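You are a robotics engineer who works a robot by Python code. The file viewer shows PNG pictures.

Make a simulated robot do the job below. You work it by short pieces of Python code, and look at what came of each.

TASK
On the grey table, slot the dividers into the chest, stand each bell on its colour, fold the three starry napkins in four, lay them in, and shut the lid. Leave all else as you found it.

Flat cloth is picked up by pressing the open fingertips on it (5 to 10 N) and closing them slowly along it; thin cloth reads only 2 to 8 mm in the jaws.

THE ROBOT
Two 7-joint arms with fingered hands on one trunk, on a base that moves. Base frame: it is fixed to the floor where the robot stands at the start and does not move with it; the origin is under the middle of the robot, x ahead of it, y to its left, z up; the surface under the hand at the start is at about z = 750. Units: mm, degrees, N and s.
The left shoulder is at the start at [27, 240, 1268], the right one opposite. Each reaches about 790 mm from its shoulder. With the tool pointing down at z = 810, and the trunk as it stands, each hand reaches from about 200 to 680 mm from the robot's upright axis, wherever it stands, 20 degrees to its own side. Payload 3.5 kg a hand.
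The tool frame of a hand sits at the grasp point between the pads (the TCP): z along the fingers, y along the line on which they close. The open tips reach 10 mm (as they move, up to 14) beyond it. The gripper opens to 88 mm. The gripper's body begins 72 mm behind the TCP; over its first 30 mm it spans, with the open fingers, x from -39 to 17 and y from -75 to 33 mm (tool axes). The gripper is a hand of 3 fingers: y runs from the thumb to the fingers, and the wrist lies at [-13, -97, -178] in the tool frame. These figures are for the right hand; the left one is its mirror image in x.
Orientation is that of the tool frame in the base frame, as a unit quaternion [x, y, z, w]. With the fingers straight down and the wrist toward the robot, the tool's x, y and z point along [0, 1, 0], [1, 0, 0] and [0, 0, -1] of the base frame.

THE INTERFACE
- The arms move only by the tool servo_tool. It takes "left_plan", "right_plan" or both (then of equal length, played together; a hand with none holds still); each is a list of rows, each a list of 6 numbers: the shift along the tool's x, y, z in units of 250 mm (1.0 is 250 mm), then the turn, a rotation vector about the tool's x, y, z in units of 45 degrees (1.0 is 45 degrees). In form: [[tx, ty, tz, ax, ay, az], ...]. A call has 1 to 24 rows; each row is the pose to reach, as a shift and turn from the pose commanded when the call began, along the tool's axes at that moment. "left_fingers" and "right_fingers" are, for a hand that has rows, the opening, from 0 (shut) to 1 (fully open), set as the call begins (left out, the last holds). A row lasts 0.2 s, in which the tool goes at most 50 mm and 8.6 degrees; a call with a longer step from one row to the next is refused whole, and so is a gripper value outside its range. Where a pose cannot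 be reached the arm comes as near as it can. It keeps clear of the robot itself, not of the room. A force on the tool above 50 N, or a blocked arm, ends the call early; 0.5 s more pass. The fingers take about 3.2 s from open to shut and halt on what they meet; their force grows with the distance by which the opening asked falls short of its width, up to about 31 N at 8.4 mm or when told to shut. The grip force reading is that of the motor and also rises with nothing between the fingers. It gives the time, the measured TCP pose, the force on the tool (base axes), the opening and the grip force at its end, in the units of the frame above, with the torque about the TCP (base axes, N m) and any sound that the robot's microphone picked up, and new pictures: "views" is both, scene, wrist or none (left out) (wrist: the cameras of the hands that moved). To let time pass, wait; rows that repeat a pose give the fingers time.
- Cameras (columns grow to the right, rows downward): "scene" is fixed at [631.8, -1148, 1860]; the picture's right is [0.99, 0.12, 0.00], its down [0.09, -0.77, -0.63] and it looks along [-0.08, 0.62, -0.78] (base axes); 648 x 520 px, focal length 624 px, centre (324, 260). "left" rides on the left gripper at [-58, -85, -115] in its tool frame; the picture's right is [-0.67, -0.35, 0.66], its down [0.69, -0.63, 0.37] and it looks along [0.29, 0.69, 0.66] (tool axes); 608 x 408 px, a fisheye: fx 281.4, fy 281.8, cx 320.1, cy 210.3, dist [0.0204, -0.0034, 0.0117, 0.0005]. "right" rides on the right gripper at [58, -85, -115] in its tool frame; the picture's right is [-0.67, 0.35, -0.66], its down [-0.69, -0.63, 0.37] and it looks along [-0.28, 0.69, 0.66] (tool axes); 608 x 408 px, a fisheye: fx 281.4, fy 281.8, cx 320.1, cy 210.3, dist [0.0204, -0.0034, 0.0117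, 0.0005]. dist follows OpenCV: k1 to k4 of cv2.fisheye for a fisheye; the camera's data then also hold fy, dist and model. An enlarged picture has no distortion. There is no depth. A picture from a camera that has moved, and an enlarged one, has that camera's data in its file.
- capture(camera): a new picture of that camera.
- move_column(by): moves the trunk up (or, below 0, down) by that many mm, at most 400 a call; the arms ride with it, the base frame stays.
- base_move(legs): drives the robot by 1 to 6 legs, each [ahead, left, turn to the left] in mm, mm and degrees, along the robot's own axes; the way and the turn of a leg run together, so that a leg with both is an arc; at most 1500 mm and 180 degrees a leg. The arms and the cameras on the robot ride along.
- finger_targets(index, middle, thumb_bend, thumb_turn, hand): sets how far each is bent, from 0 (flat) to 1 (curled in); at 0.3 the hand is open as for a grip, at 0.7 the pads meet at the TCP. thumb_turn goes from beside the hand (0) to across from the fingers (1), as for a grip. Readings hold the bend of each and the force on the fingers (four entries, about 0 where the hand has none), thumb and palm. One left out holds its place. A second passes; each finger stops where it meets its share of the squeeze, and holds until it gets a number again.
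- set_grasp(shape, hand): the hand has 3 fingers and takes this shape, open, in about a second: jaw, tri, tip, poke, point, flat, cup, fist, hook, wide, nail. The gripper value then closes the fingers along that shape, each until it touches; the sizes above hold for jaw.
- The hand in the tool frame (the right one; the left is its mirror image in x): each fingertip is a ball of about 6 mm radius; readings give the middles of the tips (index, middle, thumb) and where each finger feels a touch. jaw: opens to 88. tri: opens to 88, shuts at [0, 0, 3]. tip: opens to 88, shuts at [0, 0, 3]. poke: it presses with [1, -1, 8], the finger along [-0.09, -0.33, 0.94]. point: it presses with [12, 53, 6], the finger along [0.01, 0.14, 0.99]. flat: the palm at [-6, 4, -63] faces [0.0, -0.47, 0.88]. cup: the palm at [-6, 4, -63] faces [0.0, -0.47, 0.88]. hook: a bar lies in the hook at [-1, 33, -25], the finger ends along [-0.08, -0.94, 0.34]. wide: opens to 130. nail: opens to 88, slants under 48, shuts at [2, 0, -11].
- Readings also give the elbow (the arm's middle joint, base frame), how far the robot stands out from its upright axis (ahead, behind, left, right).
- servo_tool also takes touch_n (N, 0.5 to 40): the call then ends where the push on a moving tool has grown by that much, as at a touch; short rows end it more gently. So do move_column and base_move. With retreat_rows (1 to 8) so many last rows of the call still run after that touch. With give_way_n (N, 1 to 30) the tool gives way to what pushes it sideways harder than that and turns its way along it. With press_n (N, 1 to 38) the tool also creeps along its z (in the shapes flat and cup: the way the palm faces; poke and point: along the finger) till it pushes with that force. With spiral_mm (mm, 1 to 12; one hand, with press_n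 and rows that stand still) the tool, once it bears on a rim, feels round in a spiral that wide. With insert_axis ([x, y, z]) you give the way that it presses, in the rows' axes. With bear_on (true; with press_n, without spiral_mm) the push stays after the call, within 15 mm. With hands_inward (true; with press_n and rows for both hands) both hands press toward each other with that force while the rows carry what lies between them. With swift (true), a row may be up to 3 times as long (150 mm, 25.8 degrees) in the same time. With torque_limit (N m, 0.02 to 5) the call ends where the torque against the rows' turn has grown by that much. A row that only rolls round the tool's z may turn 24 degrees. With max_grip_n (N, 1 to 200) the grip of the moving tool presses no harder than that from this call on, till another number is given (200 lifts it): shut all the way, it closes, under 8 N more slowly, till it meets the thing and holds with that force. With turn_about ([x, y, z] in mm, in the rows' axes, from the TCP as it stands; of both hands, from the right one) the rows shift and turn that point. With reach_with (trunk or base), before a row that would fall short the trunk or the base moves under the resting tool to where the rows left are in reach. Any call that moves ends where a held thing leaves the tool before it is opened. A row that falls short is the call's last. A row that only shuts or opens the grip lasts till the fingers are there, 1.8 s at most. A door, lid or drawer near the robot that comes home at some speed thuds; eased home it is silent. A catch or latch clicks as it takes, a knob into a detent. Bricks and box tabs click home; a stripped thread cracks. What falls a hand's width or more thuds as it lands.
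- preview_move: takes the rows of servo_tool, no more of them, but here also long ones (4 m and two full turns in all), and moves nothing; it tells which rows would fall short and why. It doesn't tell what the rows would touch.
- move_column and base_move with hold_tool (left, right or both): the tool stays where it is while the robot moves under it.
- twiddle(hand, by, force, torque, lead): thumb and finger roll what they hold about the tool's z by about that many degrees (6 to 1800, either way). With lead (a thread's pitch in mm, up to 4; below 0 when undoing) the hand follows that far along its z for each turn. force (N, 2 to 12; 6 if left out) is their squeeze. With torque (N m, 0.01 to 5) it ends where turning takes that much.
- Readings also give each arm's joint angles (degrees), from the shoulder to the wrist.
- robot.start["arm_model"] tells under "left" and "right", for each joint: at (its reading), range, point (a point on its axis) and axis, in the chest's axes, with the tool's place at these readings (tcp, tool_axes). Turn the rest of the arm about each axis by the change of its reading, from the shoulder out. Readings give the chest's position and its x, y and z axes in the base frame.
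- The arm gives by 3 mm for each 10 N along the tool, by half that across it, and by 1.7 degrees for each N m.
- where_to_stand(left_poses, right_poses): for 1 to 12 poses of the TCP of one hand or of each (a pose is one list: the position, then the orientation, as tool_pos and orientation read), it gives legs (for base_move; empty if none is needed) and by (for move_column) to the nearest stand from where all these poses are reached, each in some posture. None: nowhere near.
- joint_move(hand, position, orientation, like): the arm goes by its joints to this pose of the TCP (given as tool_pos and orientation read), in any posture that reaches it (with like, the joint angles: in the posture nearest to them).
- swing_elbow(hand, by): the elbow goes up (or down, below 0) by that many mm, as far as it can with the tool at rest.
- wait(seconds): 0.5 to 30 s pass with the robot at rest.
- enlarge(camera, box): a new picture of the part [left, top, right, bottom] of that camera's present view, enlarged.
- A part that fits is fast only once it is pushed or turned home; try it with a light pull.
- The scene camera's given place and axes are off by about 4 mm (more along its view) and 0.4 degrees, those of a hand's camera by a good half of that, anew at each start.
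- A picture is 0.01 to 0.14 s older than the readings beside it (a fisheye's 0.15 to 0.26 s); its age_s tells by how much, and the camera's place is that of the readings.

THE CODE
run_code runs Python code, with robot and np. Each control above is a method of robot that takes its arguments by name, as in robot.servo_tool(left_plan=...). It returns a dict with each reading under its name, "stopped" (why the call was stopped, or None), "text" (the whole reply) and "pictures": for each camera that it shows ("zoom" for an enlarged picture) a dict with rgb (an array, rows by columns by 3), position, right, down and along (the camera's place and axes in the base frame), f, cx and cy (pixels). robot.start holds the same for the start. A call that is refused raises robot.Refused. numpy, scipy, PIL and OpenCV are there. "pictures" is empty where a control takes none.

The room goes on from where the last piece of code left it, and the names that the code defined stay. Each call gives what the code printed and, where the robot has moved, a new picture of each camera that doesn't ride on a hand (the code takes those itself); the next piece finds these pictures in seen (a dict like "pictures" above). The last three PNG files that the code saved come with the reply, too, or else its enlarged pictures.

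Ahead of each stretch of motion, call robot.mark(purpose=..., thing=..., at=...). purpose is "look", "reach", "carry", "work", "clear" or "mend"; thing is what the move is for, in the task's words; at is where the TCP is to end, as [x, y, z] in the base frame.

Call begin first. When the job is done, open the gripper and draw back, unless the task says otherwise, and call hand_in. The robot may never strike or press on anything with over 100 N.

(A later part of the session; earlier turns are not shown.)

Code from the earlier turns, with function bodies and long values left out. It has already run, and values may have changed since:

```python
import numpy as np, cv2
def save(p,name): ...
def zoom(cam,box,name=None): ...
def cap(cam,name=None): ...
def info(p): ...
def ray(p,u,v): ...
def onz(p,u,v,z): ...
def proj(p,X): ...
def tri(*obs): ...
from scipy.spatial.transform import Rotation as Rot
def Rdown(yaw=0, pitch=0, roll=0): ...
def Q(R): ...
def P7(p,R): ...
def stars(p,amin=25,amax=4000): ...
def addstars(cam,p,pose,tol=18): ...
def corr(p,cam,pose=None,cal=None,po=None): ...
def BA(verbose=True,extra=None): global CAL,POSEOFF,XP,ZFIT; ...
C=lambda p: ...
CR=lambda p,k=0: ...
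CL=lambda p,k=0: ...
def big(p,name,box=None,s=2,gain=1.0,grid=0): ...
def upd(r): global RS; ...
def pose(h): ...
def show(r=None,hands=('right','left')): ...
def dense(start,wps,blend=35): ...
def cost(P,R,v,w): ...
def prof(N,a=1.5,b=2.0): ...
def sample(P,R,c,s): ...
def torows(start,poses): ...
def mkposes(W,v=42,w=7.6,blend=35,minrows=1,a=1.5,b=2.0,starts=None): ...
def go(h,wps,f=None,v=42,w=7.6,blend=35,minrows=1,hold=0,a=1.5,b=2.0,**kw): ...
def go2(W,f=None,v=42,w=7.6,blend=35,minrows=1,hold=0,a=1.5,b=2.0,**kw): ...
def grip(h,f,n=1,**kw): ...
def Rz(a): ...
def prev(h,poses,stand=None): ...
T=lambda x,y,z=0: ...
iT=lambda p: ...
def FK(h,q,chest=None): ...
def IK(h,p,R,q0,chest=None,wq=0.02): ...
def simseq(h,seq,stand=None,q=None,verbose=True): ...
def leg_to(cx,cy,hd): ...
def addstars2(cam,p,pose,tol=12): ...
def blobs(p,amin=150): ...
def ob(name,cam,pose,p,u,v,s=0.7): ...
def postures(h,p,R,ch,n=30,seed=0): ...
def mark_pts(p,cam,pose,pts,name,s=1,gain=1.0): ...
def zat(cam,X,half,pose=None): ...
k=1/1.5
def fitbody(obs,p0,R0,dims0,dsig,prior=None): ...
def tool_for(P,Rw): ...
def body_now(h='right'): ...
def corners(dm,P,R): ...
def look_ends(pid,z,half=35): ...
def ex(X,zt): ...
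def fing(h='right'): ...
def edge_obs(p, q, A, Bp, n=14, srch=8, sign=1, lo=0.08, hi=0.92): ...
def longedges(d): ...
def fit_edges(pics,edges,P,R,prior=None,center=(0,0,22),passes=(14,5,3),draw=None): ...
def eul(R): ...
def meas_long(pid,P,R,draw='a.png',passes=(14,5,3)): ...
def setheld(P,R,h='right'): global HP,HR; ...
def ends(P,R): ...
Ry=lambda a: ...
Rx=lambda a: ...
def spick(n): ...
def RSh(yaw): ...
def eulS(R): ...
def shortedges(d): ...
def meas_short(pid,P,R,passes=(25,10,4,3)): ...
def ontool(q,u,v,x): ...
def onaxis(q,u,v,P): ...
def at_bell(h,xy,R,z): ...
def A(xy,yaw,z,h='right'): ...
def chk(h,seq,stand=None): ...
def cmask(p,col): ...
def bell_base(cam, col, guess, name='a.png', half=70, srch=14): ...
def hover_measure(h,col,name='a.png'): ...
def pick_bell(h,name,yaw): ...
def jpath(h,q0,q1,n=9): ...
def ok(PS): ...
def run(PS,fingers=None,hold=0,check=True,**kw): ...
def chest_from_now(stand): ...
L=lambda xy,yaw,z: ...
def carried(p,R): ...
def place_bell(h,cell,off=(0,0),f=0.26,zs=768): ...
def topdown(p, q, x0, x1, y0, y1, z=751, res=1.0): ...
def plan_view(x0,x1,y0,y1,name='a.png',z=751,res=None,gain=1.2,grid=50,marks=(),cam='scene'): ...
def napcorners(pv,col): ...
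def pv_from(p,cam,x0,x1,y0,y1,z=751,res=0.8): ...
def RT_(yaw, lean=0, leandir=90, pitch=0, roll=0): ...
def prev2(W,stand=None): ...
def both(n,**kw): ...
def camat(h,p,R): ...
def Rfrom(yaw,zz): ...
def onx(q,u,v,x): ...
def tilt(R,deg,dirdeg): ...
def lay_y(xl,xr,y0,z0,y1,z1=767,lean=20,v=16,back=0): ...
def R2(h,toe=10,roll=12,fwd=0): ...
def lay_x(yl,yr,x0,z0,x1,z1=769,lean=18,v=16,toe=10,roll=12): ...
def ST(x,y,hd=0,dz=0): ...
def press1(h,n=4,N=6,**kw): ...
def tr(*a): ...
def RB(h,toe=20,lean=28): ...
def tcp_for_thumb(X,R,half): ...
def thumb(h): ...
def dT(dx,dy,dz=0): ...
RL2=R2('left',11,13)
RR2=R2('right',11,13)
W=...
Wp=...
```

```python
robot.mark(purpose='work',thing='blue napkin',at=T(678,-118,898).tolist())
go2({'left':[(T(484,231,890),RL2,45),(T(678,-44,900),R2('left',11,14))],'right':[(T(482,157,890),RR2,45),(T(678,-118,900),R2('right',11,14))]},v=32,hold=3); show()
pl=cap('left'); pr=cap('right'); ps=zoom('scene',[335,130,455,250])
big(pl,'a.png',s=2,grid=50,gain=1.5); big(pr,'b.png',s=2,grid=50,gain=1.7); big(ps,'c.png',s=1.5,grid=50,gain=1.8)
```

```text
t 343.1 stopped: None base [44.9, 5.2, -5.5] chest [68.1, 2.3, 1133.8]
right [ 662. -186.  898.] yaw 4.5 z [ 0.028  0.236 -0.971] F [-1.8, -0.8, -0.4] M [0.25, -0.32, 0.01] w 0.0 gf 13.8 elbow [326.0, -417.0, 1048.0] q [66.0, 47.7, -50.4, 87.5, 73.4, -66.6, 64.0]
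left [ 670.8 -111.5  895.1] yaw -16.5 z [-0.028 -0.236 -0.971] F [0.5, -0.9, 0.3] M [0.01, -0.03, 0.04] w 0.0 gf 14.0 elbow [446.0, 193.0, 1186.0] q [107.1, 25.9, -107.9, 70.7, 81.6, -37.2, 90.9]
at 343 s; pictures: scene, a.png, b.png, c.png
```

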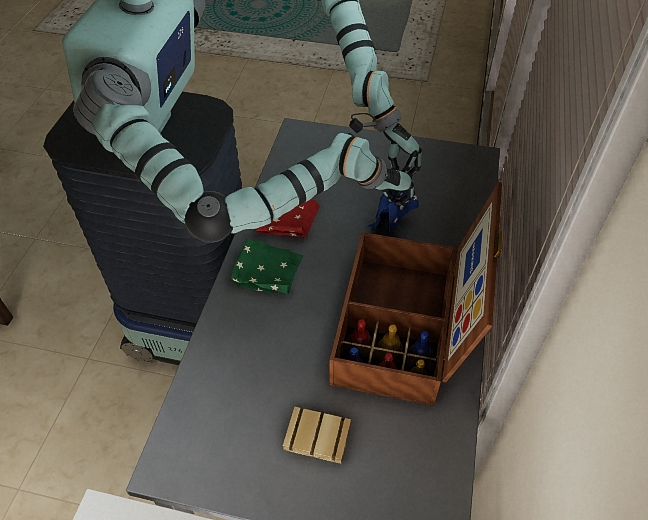

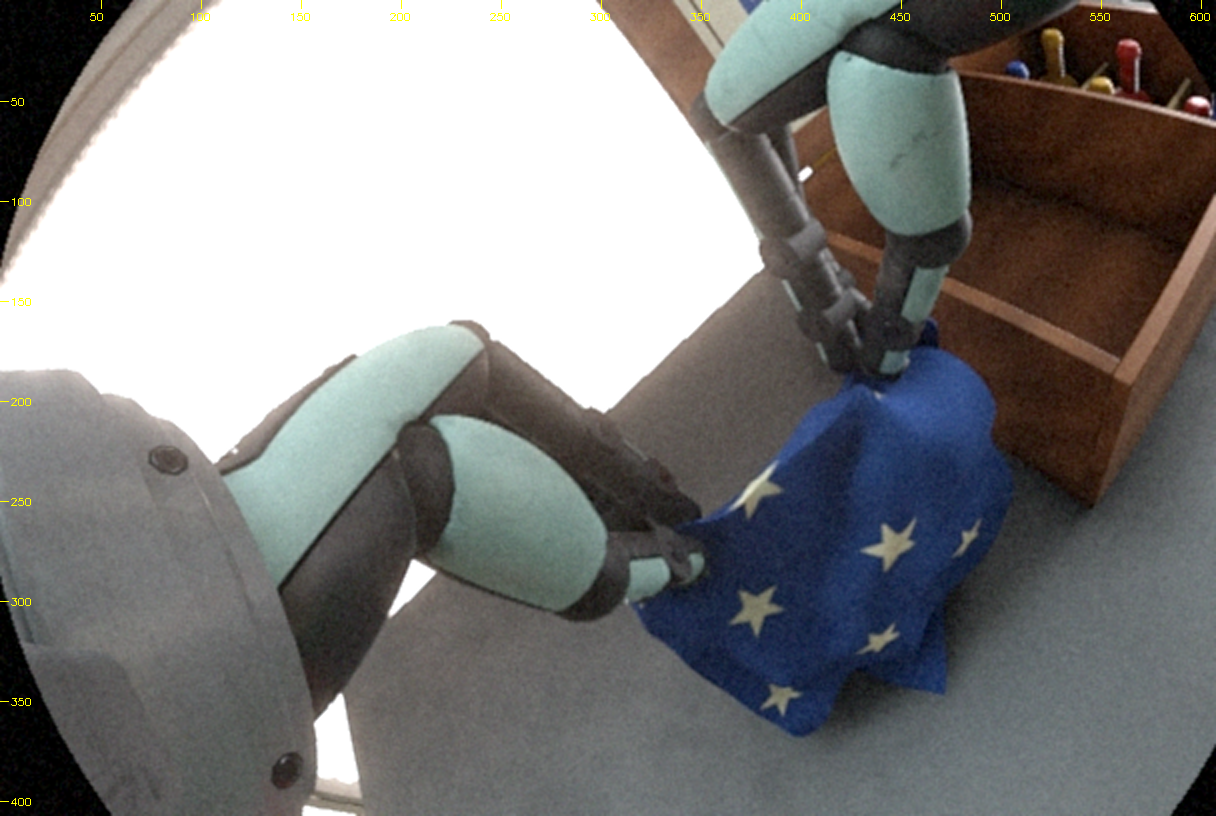

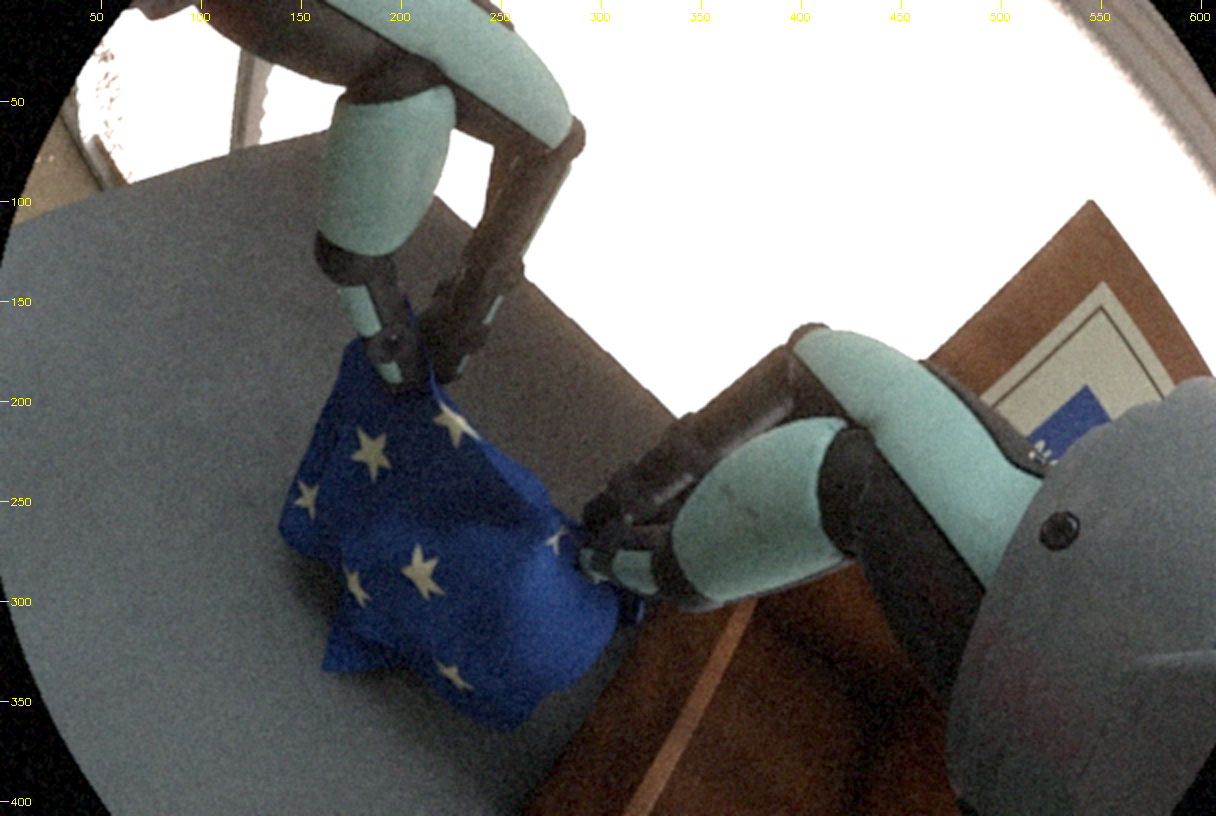

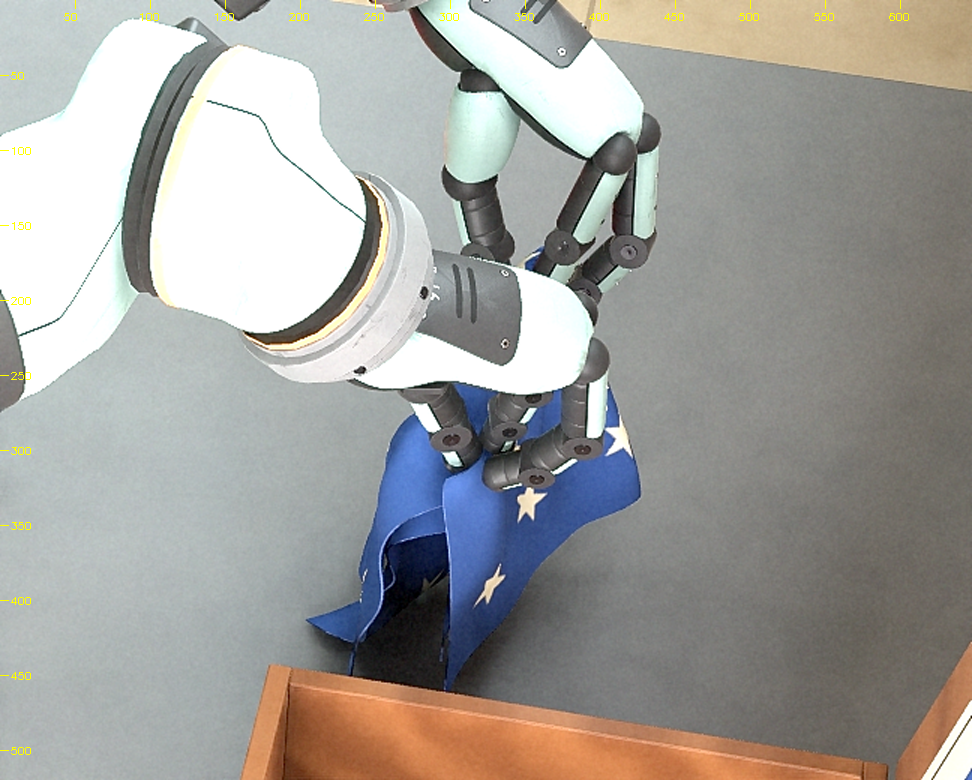

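```python
ql,qr,qs=corr(pl,'left'),corr(pr,'right'),corr(ps,'scene')
print('corner',tr((ql,945/2,691/2),(qr,323/2,670/2),(qs,306*k,620*k)))
print('left bottom',tr((ql,800/2,736/2),(qr,282/2,535/2)))
print('right bottom',tr((ql,1010/2,490/2),(qr,508/2,731/2)))
for n,a,b in [('r1 130',(781,698),(306,499)),('r1 81',(880,640),(354,587)),('r1 32',(968,538),(453,678)),('r2 105',(755,610),(371,454)),('r2 56',(889,545),(421,572))]:
    print(n,tr((ql,a[0]/2,a[1]/2),(qr,b[0]/2,b[1]/2)))
big(zoom('left',[370,230,520,380]),'a.png',s=1.5,gain=2.6)
big(zoom('right',[130,230,290,380]),'b.png',s=1.5,gain=3.2)
big(zoom('scene',[366,195,406,240]),'c.png',s=1.5,gain=2.8)
```

```text
corner (array([615., -75., 751.]), [0.9, 0.8, 0.3])
left bottom (array([644., -15., 755.]), [1.3, 1.3])
right bottom (array([ 642., -146.,  801.]), [1.7, 1.7])
r1 130 (array([649., -27., 807.]), [0.8, 0.8])
r1 81 (array([637., -67., 815.]), [0.8, 0.8])
r1 32 (array([ 639., -116.,  815.]), [1.1, 1.1])
r2 105 (array([661., -45., 854.]), [0.8, 0.8])
r2 56 (array([642., -86., 863.]), [0.9, 0.9])
at 343 s; pictures: a.png, b.png, c.png
```

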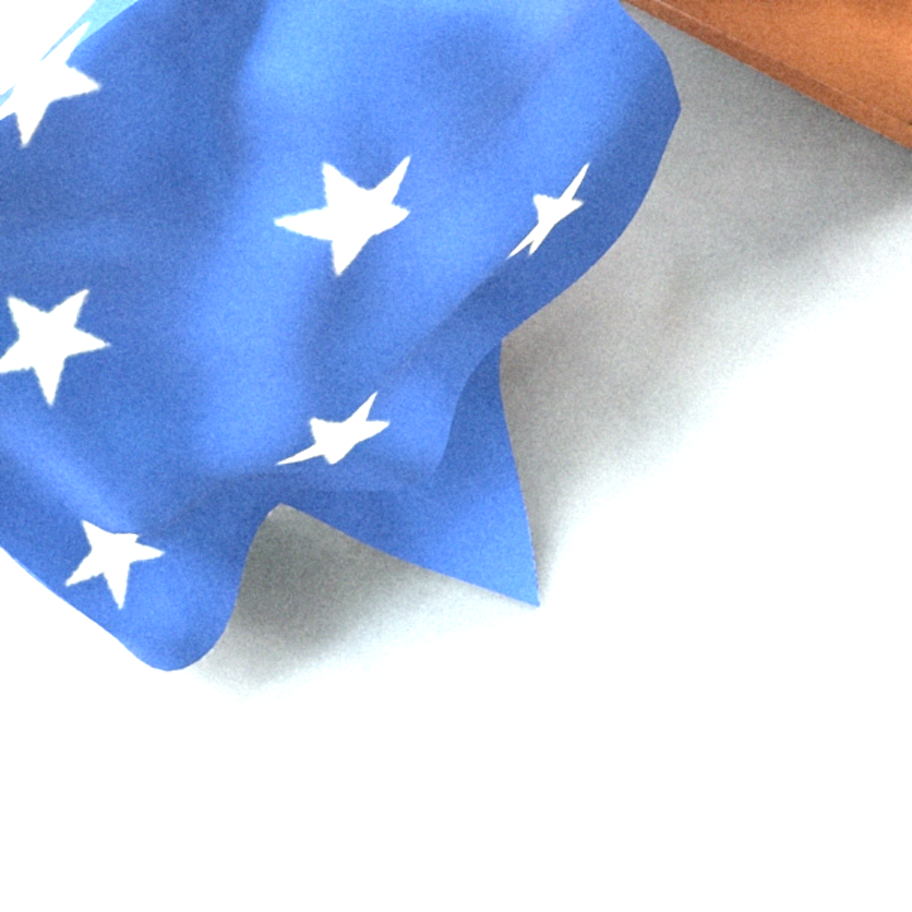

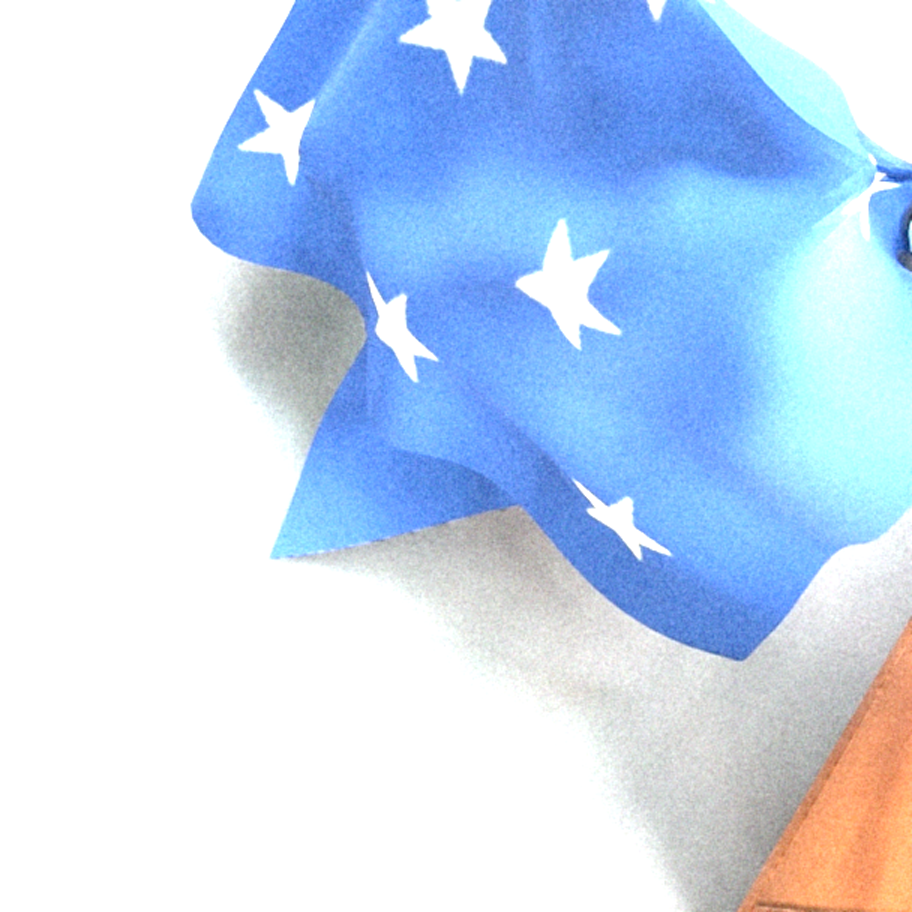

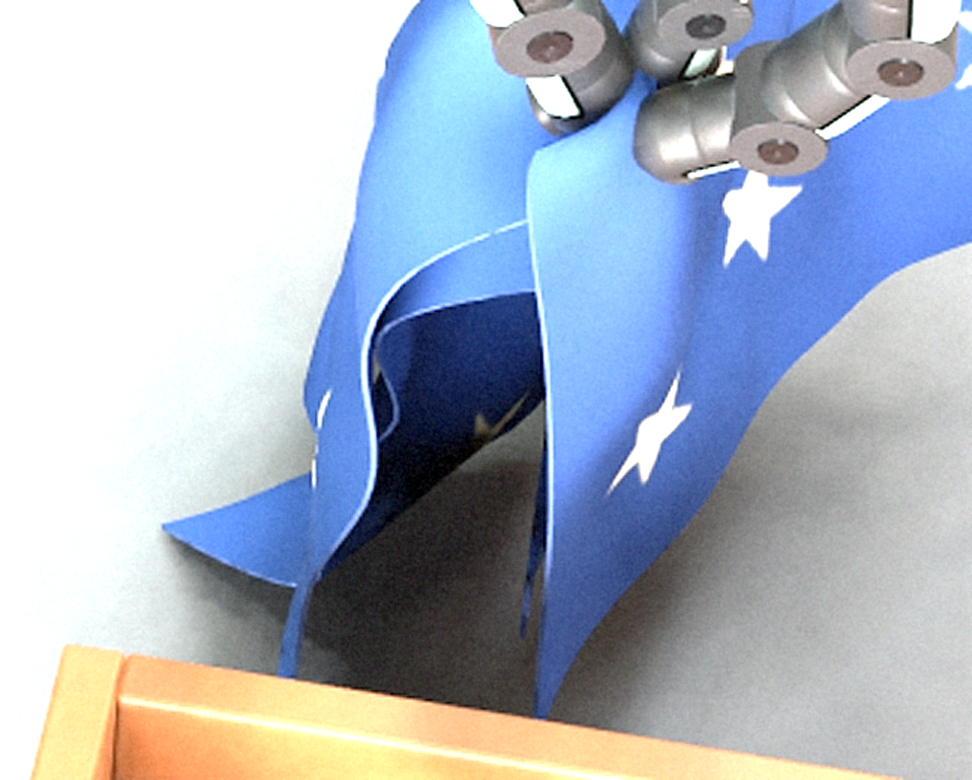

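```python
robot.mark(purpose='work',thing='blue napkin',at=T(690,-108,935).tolist())
go2({'left':[(T(690,-34,937),R2('left',11,14))],'right':[(T(690,-108,937),R2('right',11,14))]},v=20,hold=3); show()
pl=cap('left'); pr=cap('right'); ps=zoom('scene',[355,155,435,240])
big(pl,'a.png',s=2,grid=50,gain=1.8); big(pr,'b.png',s=2,grid=50,gain=2.2); big(ps,'c.png',s=1.5,grid=50,gain=2.4)
```

```text
t 345.0 stopped: None base [44.9, 5.2, -5.5] chest [68.2, 2.4, 1133.8]
right [ 675.8 -177.   936.9] yaw 5.0 z [ 0.024  0.239 -0.971] F [-1.7, -0.1, -0.5] M [0.12, -0.39, -0.24] w 0.0 gf 14.1 elbow [341.0, -406.0, 1069.0] q [71.2, 46.7, -49.8, 84.7, 78.4, -70.5, 63.3]
left [ 683.  -101.9  937.2] yaw -16.5 z [-0.028 -0.236 -0.971] F [-1.3, -1.3, -0.9] M [-0.14, -0.25, 0.09] w 0.0 gf 14.3 elbow [445.0, 205.0, 1205.0] q [109.7, 29.2, -105.2, 70.6, 89.9, -40.1, 83.1]
at 345 s; pictures: scene, a.png, b.png, c.png
```

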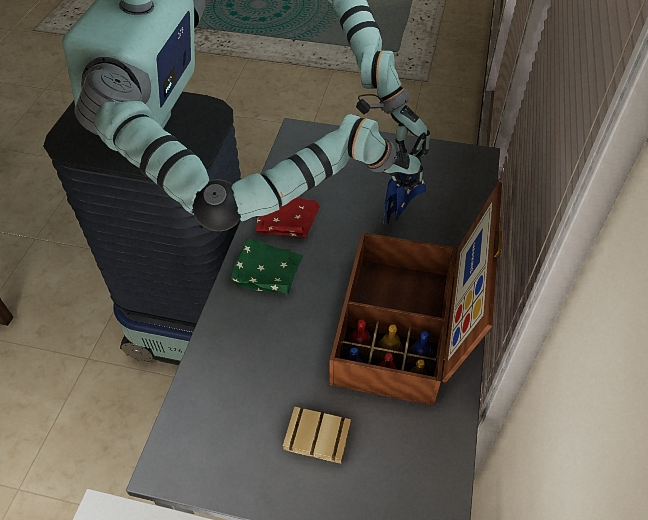

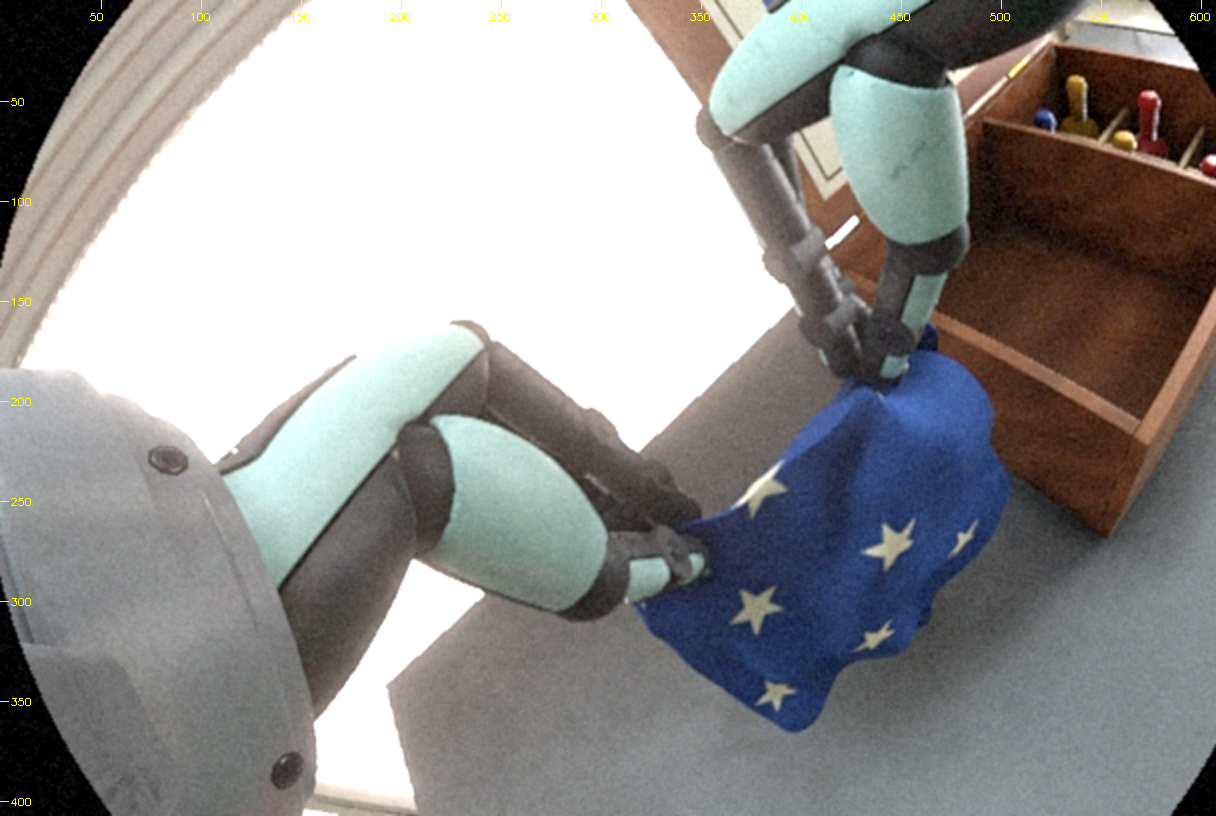

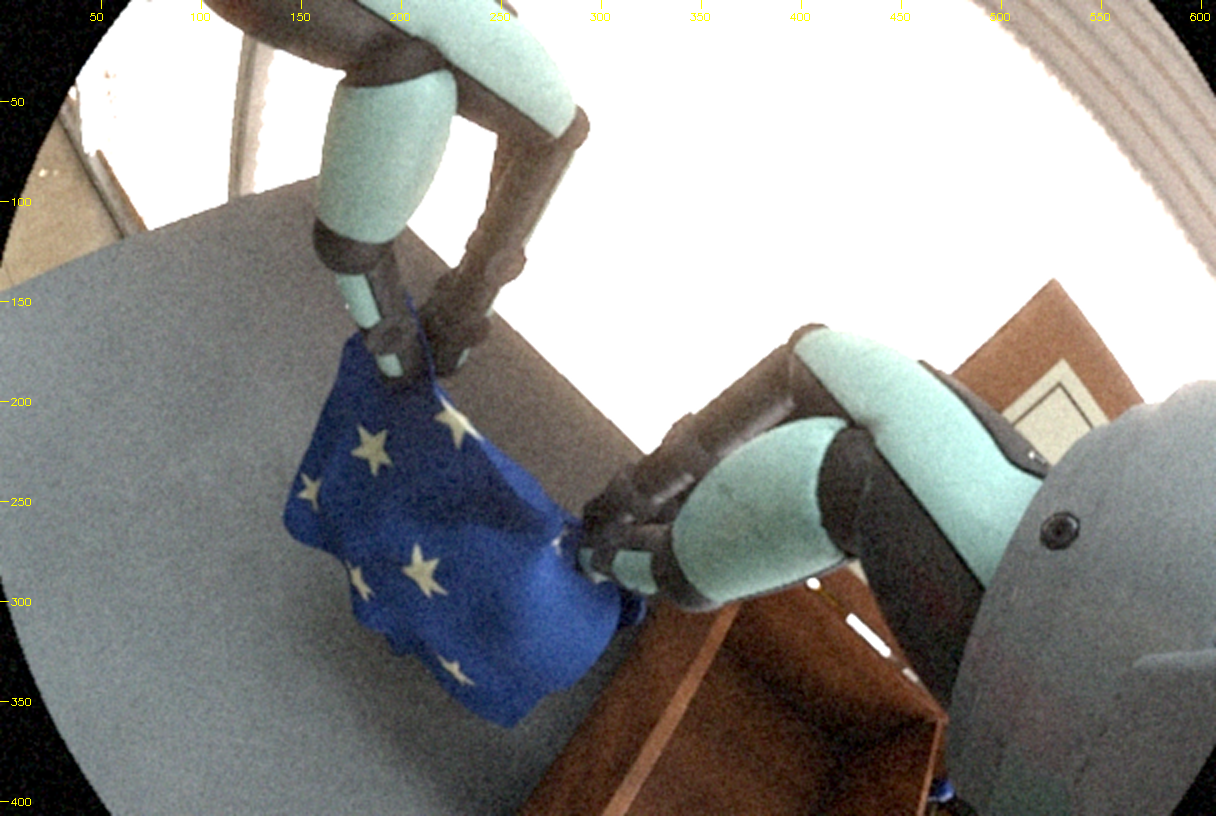

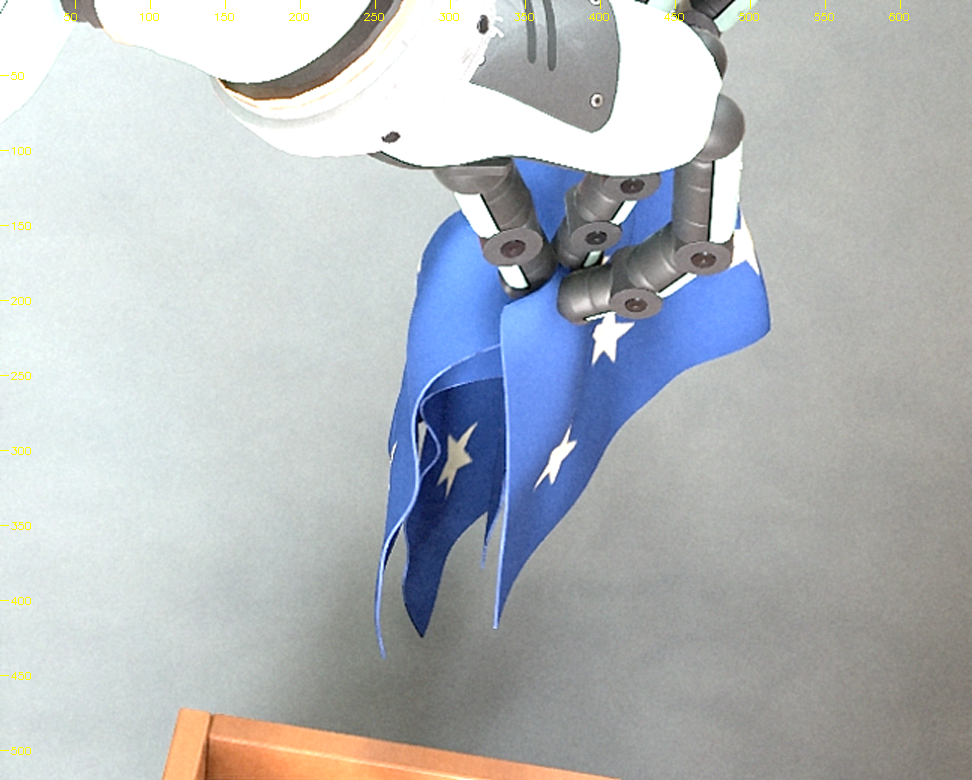

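```python
qs=corr(ps,'scene')
for z in (770,785,800,820,835): print(z,[iT(onz(qs,u*k,v*k,z)).round() for u,v in ((423,637),(384,657),(497,628),(483,568),(770,330))])
robot.mark(purpose='work',thing='blue napkin',at=T(530,-108,777).tolist())
path=[(722,926,0,8),(712,914,3,6),(675,896,8,10),(640,880,12,10),(605,862,16,15),(565,825,20,15),(540,787,23,8),(530,777,24,0)]
W={h:[(T(x,y,z),R2(h,11,14,ln),b) for x,z,ln,b in path] for h,y in (('left',-34),('right',-108))}
go2(W,v=18,hold=2); show()
pv=plan_view(470,710,-190,50,'a.png',z=753,grid=25,gain=2.0); 
big(cap('left'),'b.png',s=2,gain=1.6); big(cap('right'),'c.png',s=2,gain=2.0)
```

```text
770 [array([664., -78., 770.]), array([656., -88., 770.]), array([683., -71., 770.]), array([676., -51., 770.]), array([738.,  52., 770.])]
785 [array([666., -92., 785.]), array([ 657., -101.,  785.]), array([683., -85., 785.]), array([677., -65., 785.]), array([738.,  37., 785.])]
800 [array([ 667., -106.,  800.]), array([ 658., -115.,  800.]), array([684., -99., 800.]), array([678., -79., 800.]), array([738.,  21., 800.])]
820 [array([ 668., -124.,  820.]), array([ 660., -133.,  820.]), array([ 685., -117.,  820.]), array([679., -98., 820.]), array([738.,   1., 820.])]
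835 [array([ 669., -138.,  835.]), array([ 661., -146.,  835.]), array([ 686., -131.,  835.]), array([ 680., -112.,  835.]), array([738., -15., 835.])]
t 350.2 stopped: None base [44.9, 5.2, -5.5] chest [66.8, 2.5, 1133.3]
right [ 516.1 -160.1  777.1] yaw 6.2 z [ 0.416  0.205 -0.886] F [-0.1, -0.2, -0.6] M [0.31, -0.07, -0.02] w 0.0 gf 13.7 elbow [174.0, -439.0, 918.0] q [25.8, 45.7, -49.2, 116.6, 2.0, -53.8, 86.6]
left [523.9 -88.3 776.7] yaw -17.4 z [ 0.367 -0.288 -0.885] F [-0.2, -2.2, 0.8] M [0.23, 0.04, 0.57] w 0.0 gf 13.9 elbow [433.0, 241.0, 1039.0] q [79.1, 26.2, -104.6, 103.2, 18.2, -85.9, 148.0]
at 350 s; pictures: scene, a.png, b.png, c.png
```

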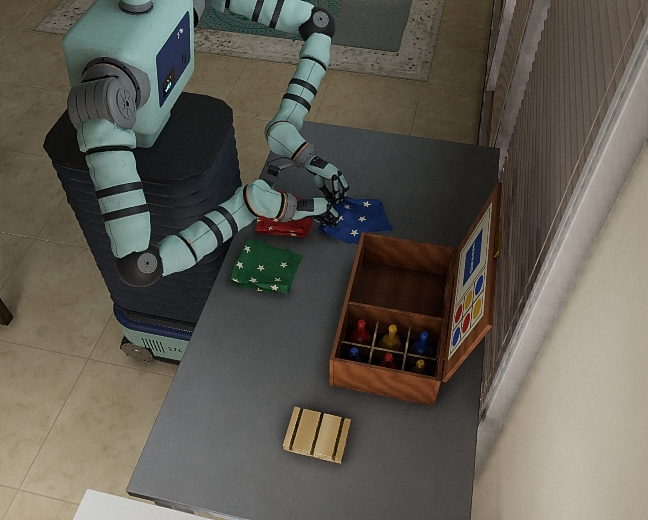

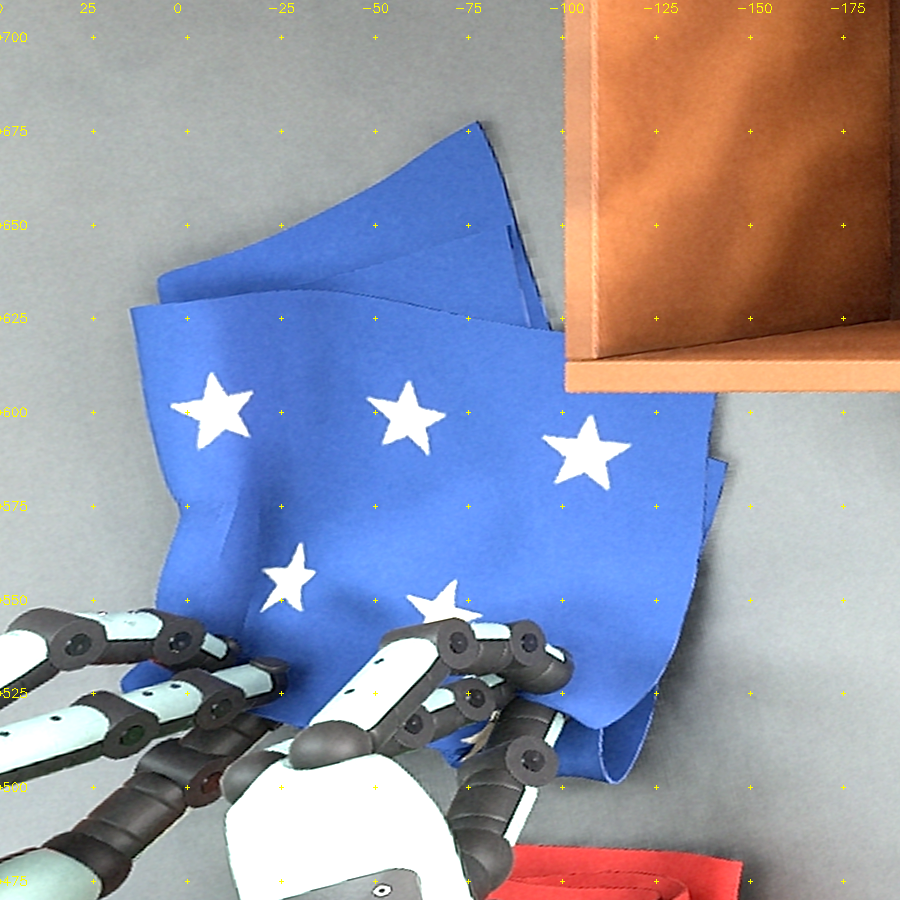

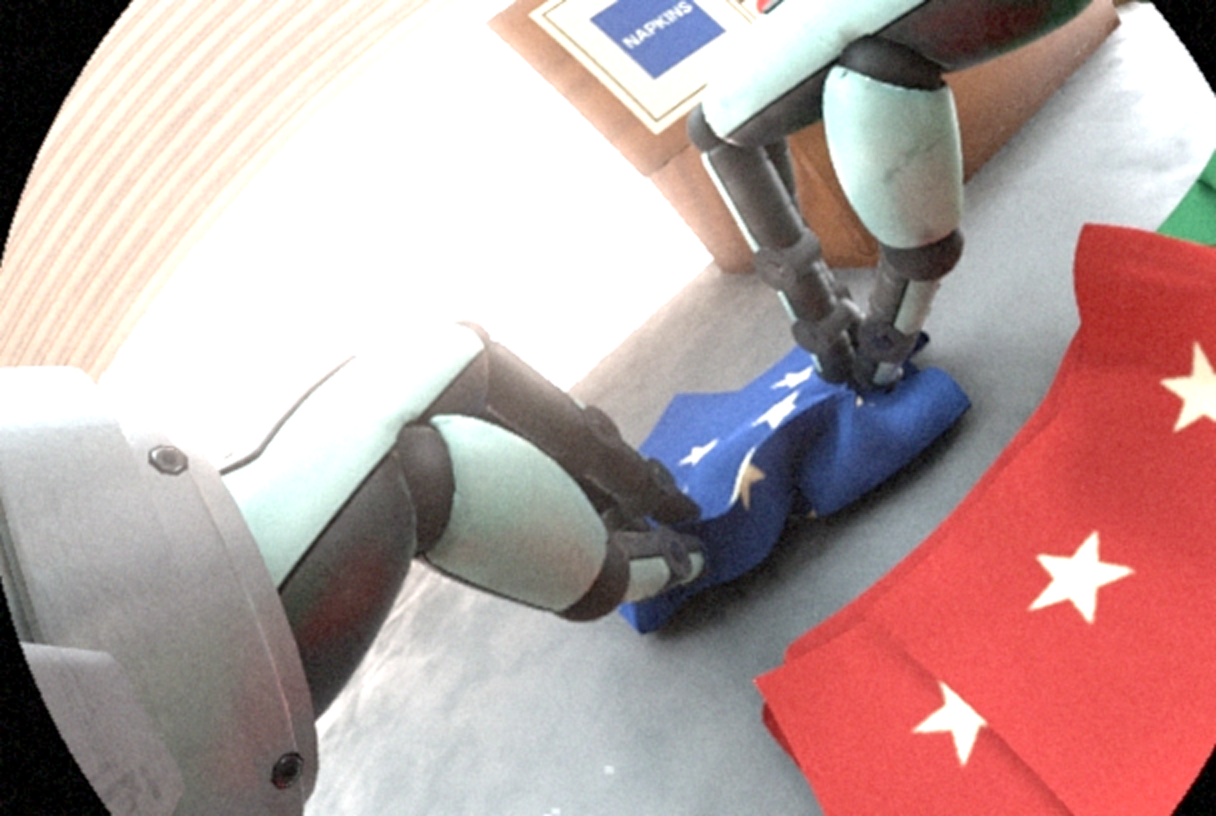

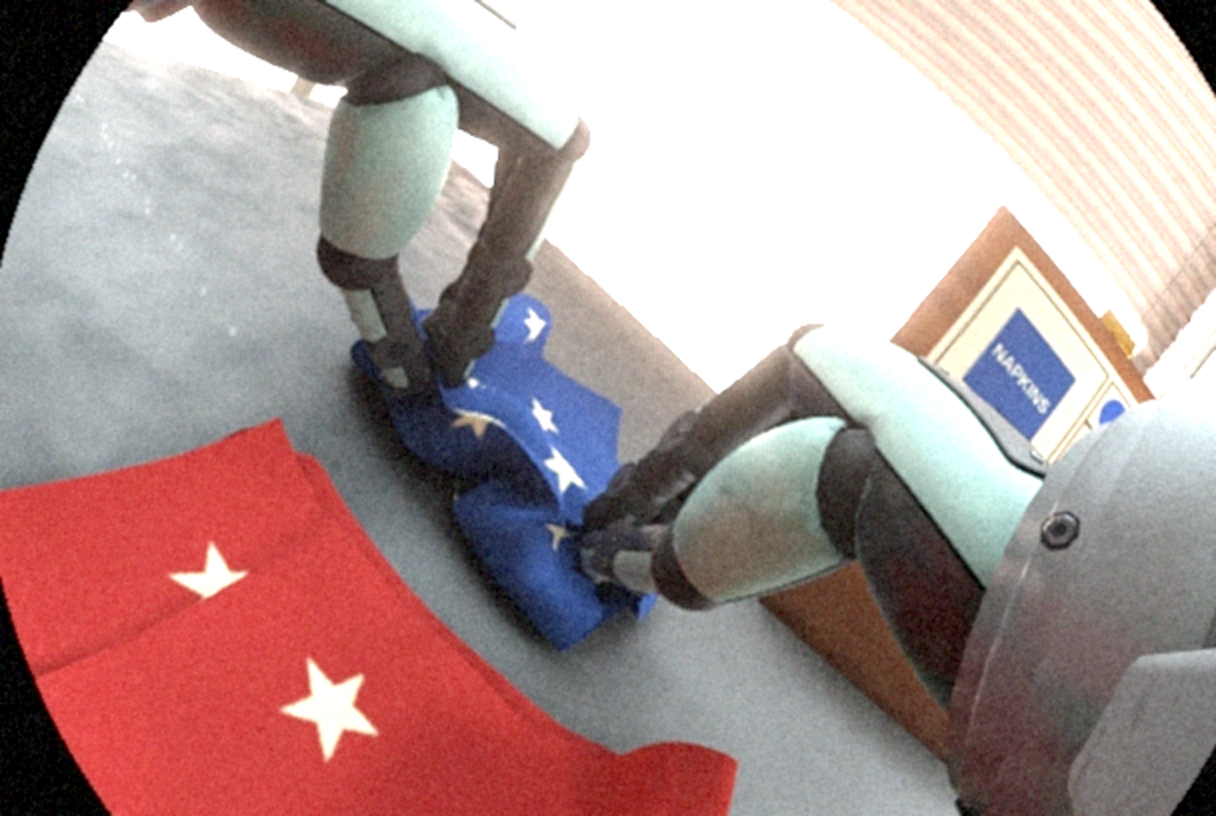

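```python
def pairpose(PLx,th,ph,lean,sp=74):
    th,ph=np.radians([th,ph]); d=np.array([np.sin(th)*np.sin(ph),-np.cos(th),-np.sin(th)*np.cos(ph)])
    db=T(d[0],d[1],0)+np.array([0,0,d[2]]); d0=T(0,-1,0); ax=np.cross(d0,db); s=np.linalg.norm(ax)
    M=Rot.from_rotvec(ax/max(s,1e-9)*np.arctan2(s,d0@db)).as_matrix()
    P=T(*PLx); return {'left':(P,M@R2('left',11,14,lean)),'right':(P+sp*db,M@R2('right',11,14,lean))}
def pairW(lst): 
    ps=[(pairpose(*a[:4]),a[4]) for a in lst]
    return {h:[(p[h][0],p[h][1],b) for p,b in ps] for h in ('left','right')}
robot.mark(purpose='mend',thing='blue napkin',at=T(690,-62,905).tolist())
W=pairW([((565,-28,850),6,30,16,25),((630,-14,925),20,10,6,25),((700,0,948),32,0,0,0)])
go2(W,v=26,hold=3); show()
pl=cap('left'); pr=cap('right'); ps=zoom('scene',[355,130,450,230])
big(pl,'a.png',s=2,grid=50,gain=1.8); big(pr,'b.png',s=2,grid=50,gain=2.2); big(ps,'c.png',s=1.5,grid=50,gain=2.4)
```

```text
t 354.1 stopped: None base [44.9, 5.2, -5.5] chest [68.1, 2.0, 1133.9]
right [ 690.4 -133.2  909.2] yaw 2.2 z [ 0.069  0.719 -0.691] F [-2.0, -2.6, -4.3] M [0.75, -0.54, -0.11] w 0.0 gf 14.3 elbow [329.0, -410.0, 1042.0] q [66.0, 46.2, -56.8, 76.3, 96.3, -29.2, 41.2]
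left [696.3 -71.  948.2] yaw -16.3 z [ 0.039  0.305 -0.952] F [0.0, -0.4, -1.3] M [-0.1, -0.25, 0.26] w 0.0 gf 14.1 elbow [439.0, 151.0, 1179.0] q [106.7, 18.0, -92.5, 55.3, 92.0, -80.5, 73.8]
at 354 s; pictures: scene, a.png, b.png, c.png
```

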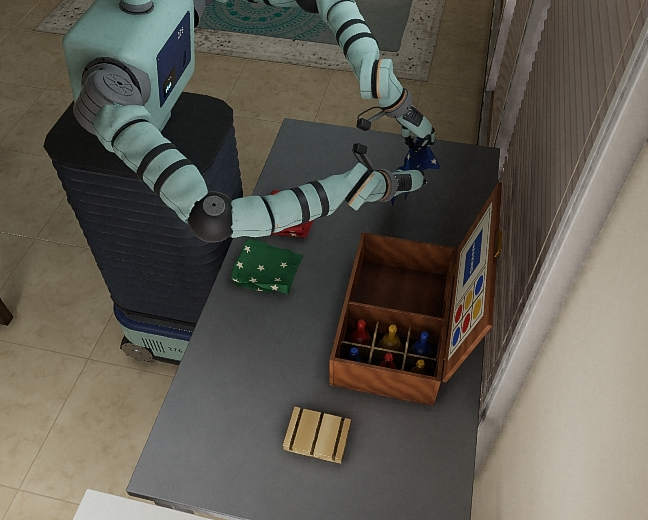

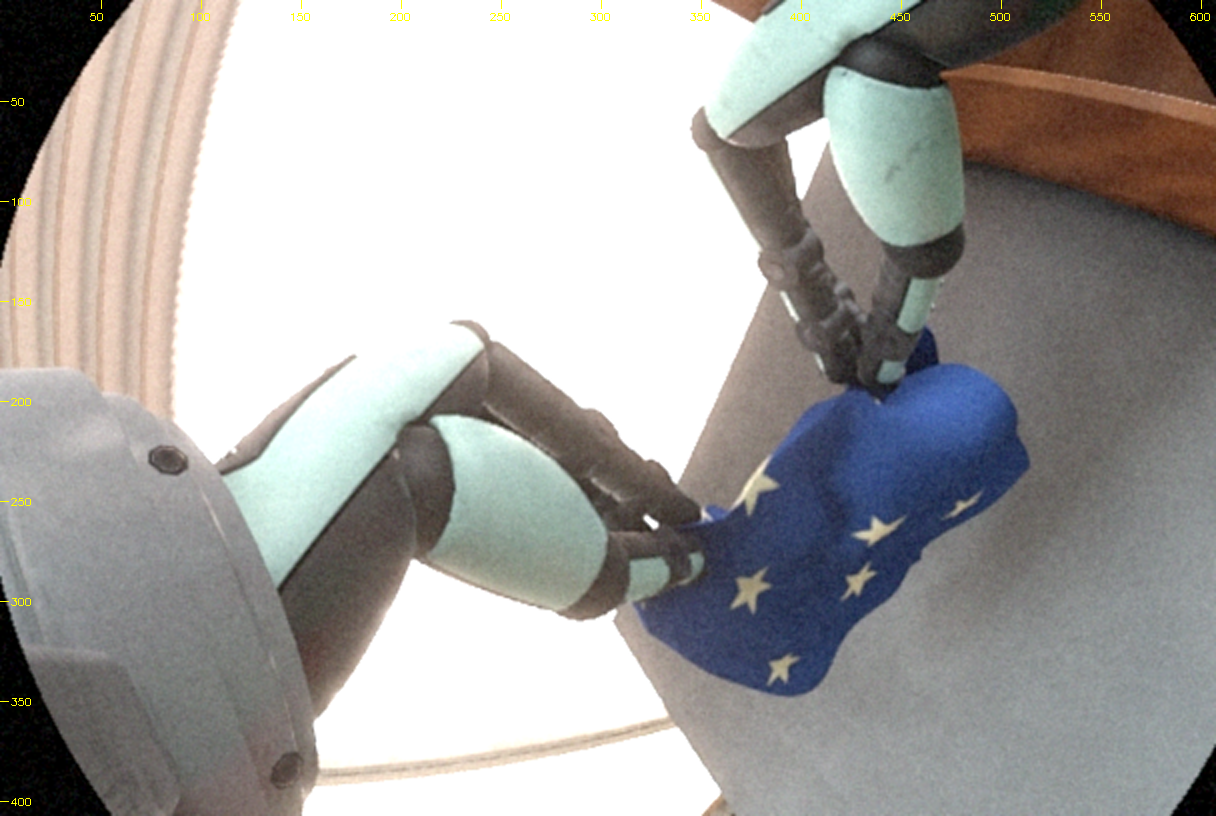

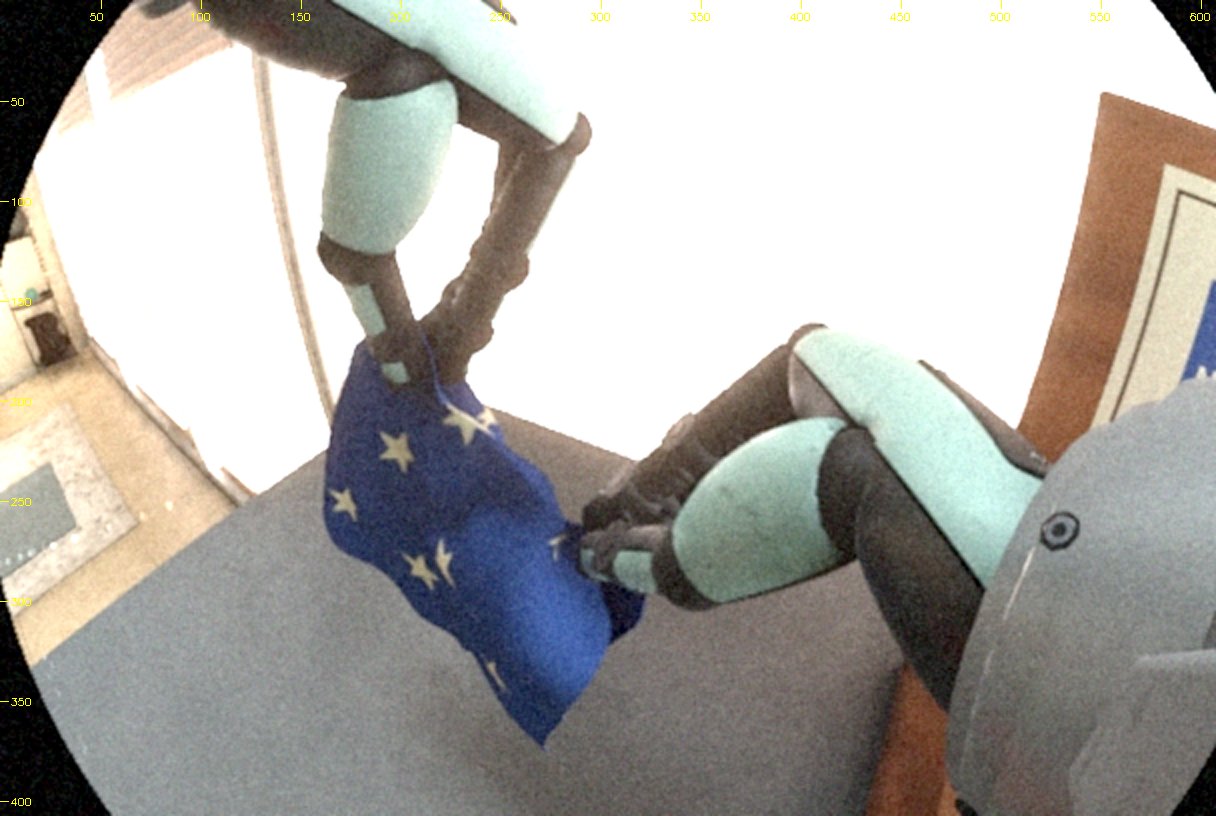

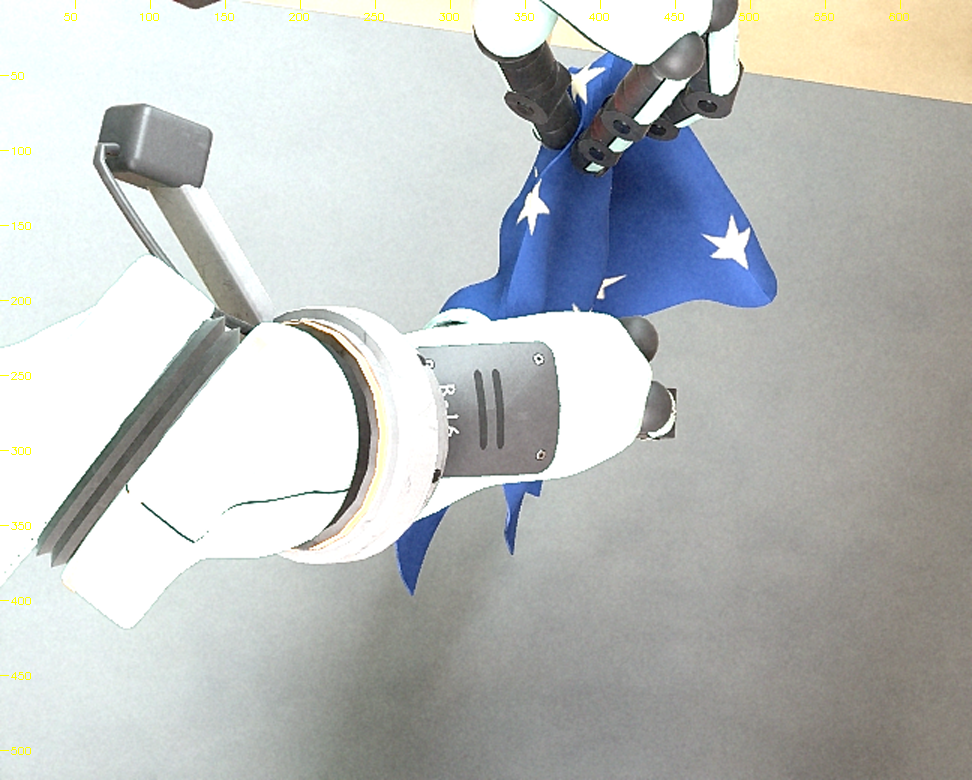

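```python
ql,qr,qs=corr(pl,'left'),corr(pr,'right'),corr(ps,'scene')
print('near outer',tr((ql,1030/2,466/2),(qr,546/2,748/2),(qs,412*k,596*k)))
for z in (770,785,800,820): print(z,[iT(onz(qs,u*k,v*k,z)).round() for u,v in ((412,596),(512,555),(540,495),(772,290))])
for n,a,b in [('r1 130',(783,668),(343,503)),('r1 81',(859,581),(420,571)),('r1 32',(962,507),(495,675)),('r2 105',(750,589),(396,451)),('r2 56',(879,531),(445,560))]:
    print(n,tr((ql,a[0]/2,a[1]/2),(qr,b[0]/2,b[1]/2)))
big(zoom('left',[380,160,540,360]),'a.png',s=1.5,gain=2.6)
big(zoom('right',[150,230,340,390]),'b.png',s=1.5,gain=3.2)
big(zoom('scene',[380,180,420,215]),'c.png',s=1.5,gain=2.8)
```

```text
near outer (array([668., -48., 801.]), [1.3, 0.9, 0.8])
770 [array([667., -18., 770.]), array([694.,   7., 770.]), array([699.,  35., 770.]), array([760., 145., 770.])]
785 [array([668., -32., 785.]), array([695.,  -8., 785.]), array([700.,  19., 785.]), array([760., 129., 785.])]
800 [array([669., -47., 800.]), array([696., -23., 800.]), array([700.,   4., 800.]), array([760., 112., 800.])]
820 [array([670., -66., 820.]), array([697., -43., 820.]), array([701., -16., 820.]), array([760.,  89., 820.])]
r1 130 (array([682.,  58., 873.]), [0.5, 0.5])
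r1 81 (array([682.,  14., 860.]), [0.7, 0.7])
r1 32 (array([673., -25., 835.]), [0.5, 0.5])
r2 105 (array([690.,  18., 910.]), [0.8, 0.8])
r2 56 (array([671., -20., 898.]), [0.2, 0.2])
at 355 s; pictures: a.png, b.png, c.png
```

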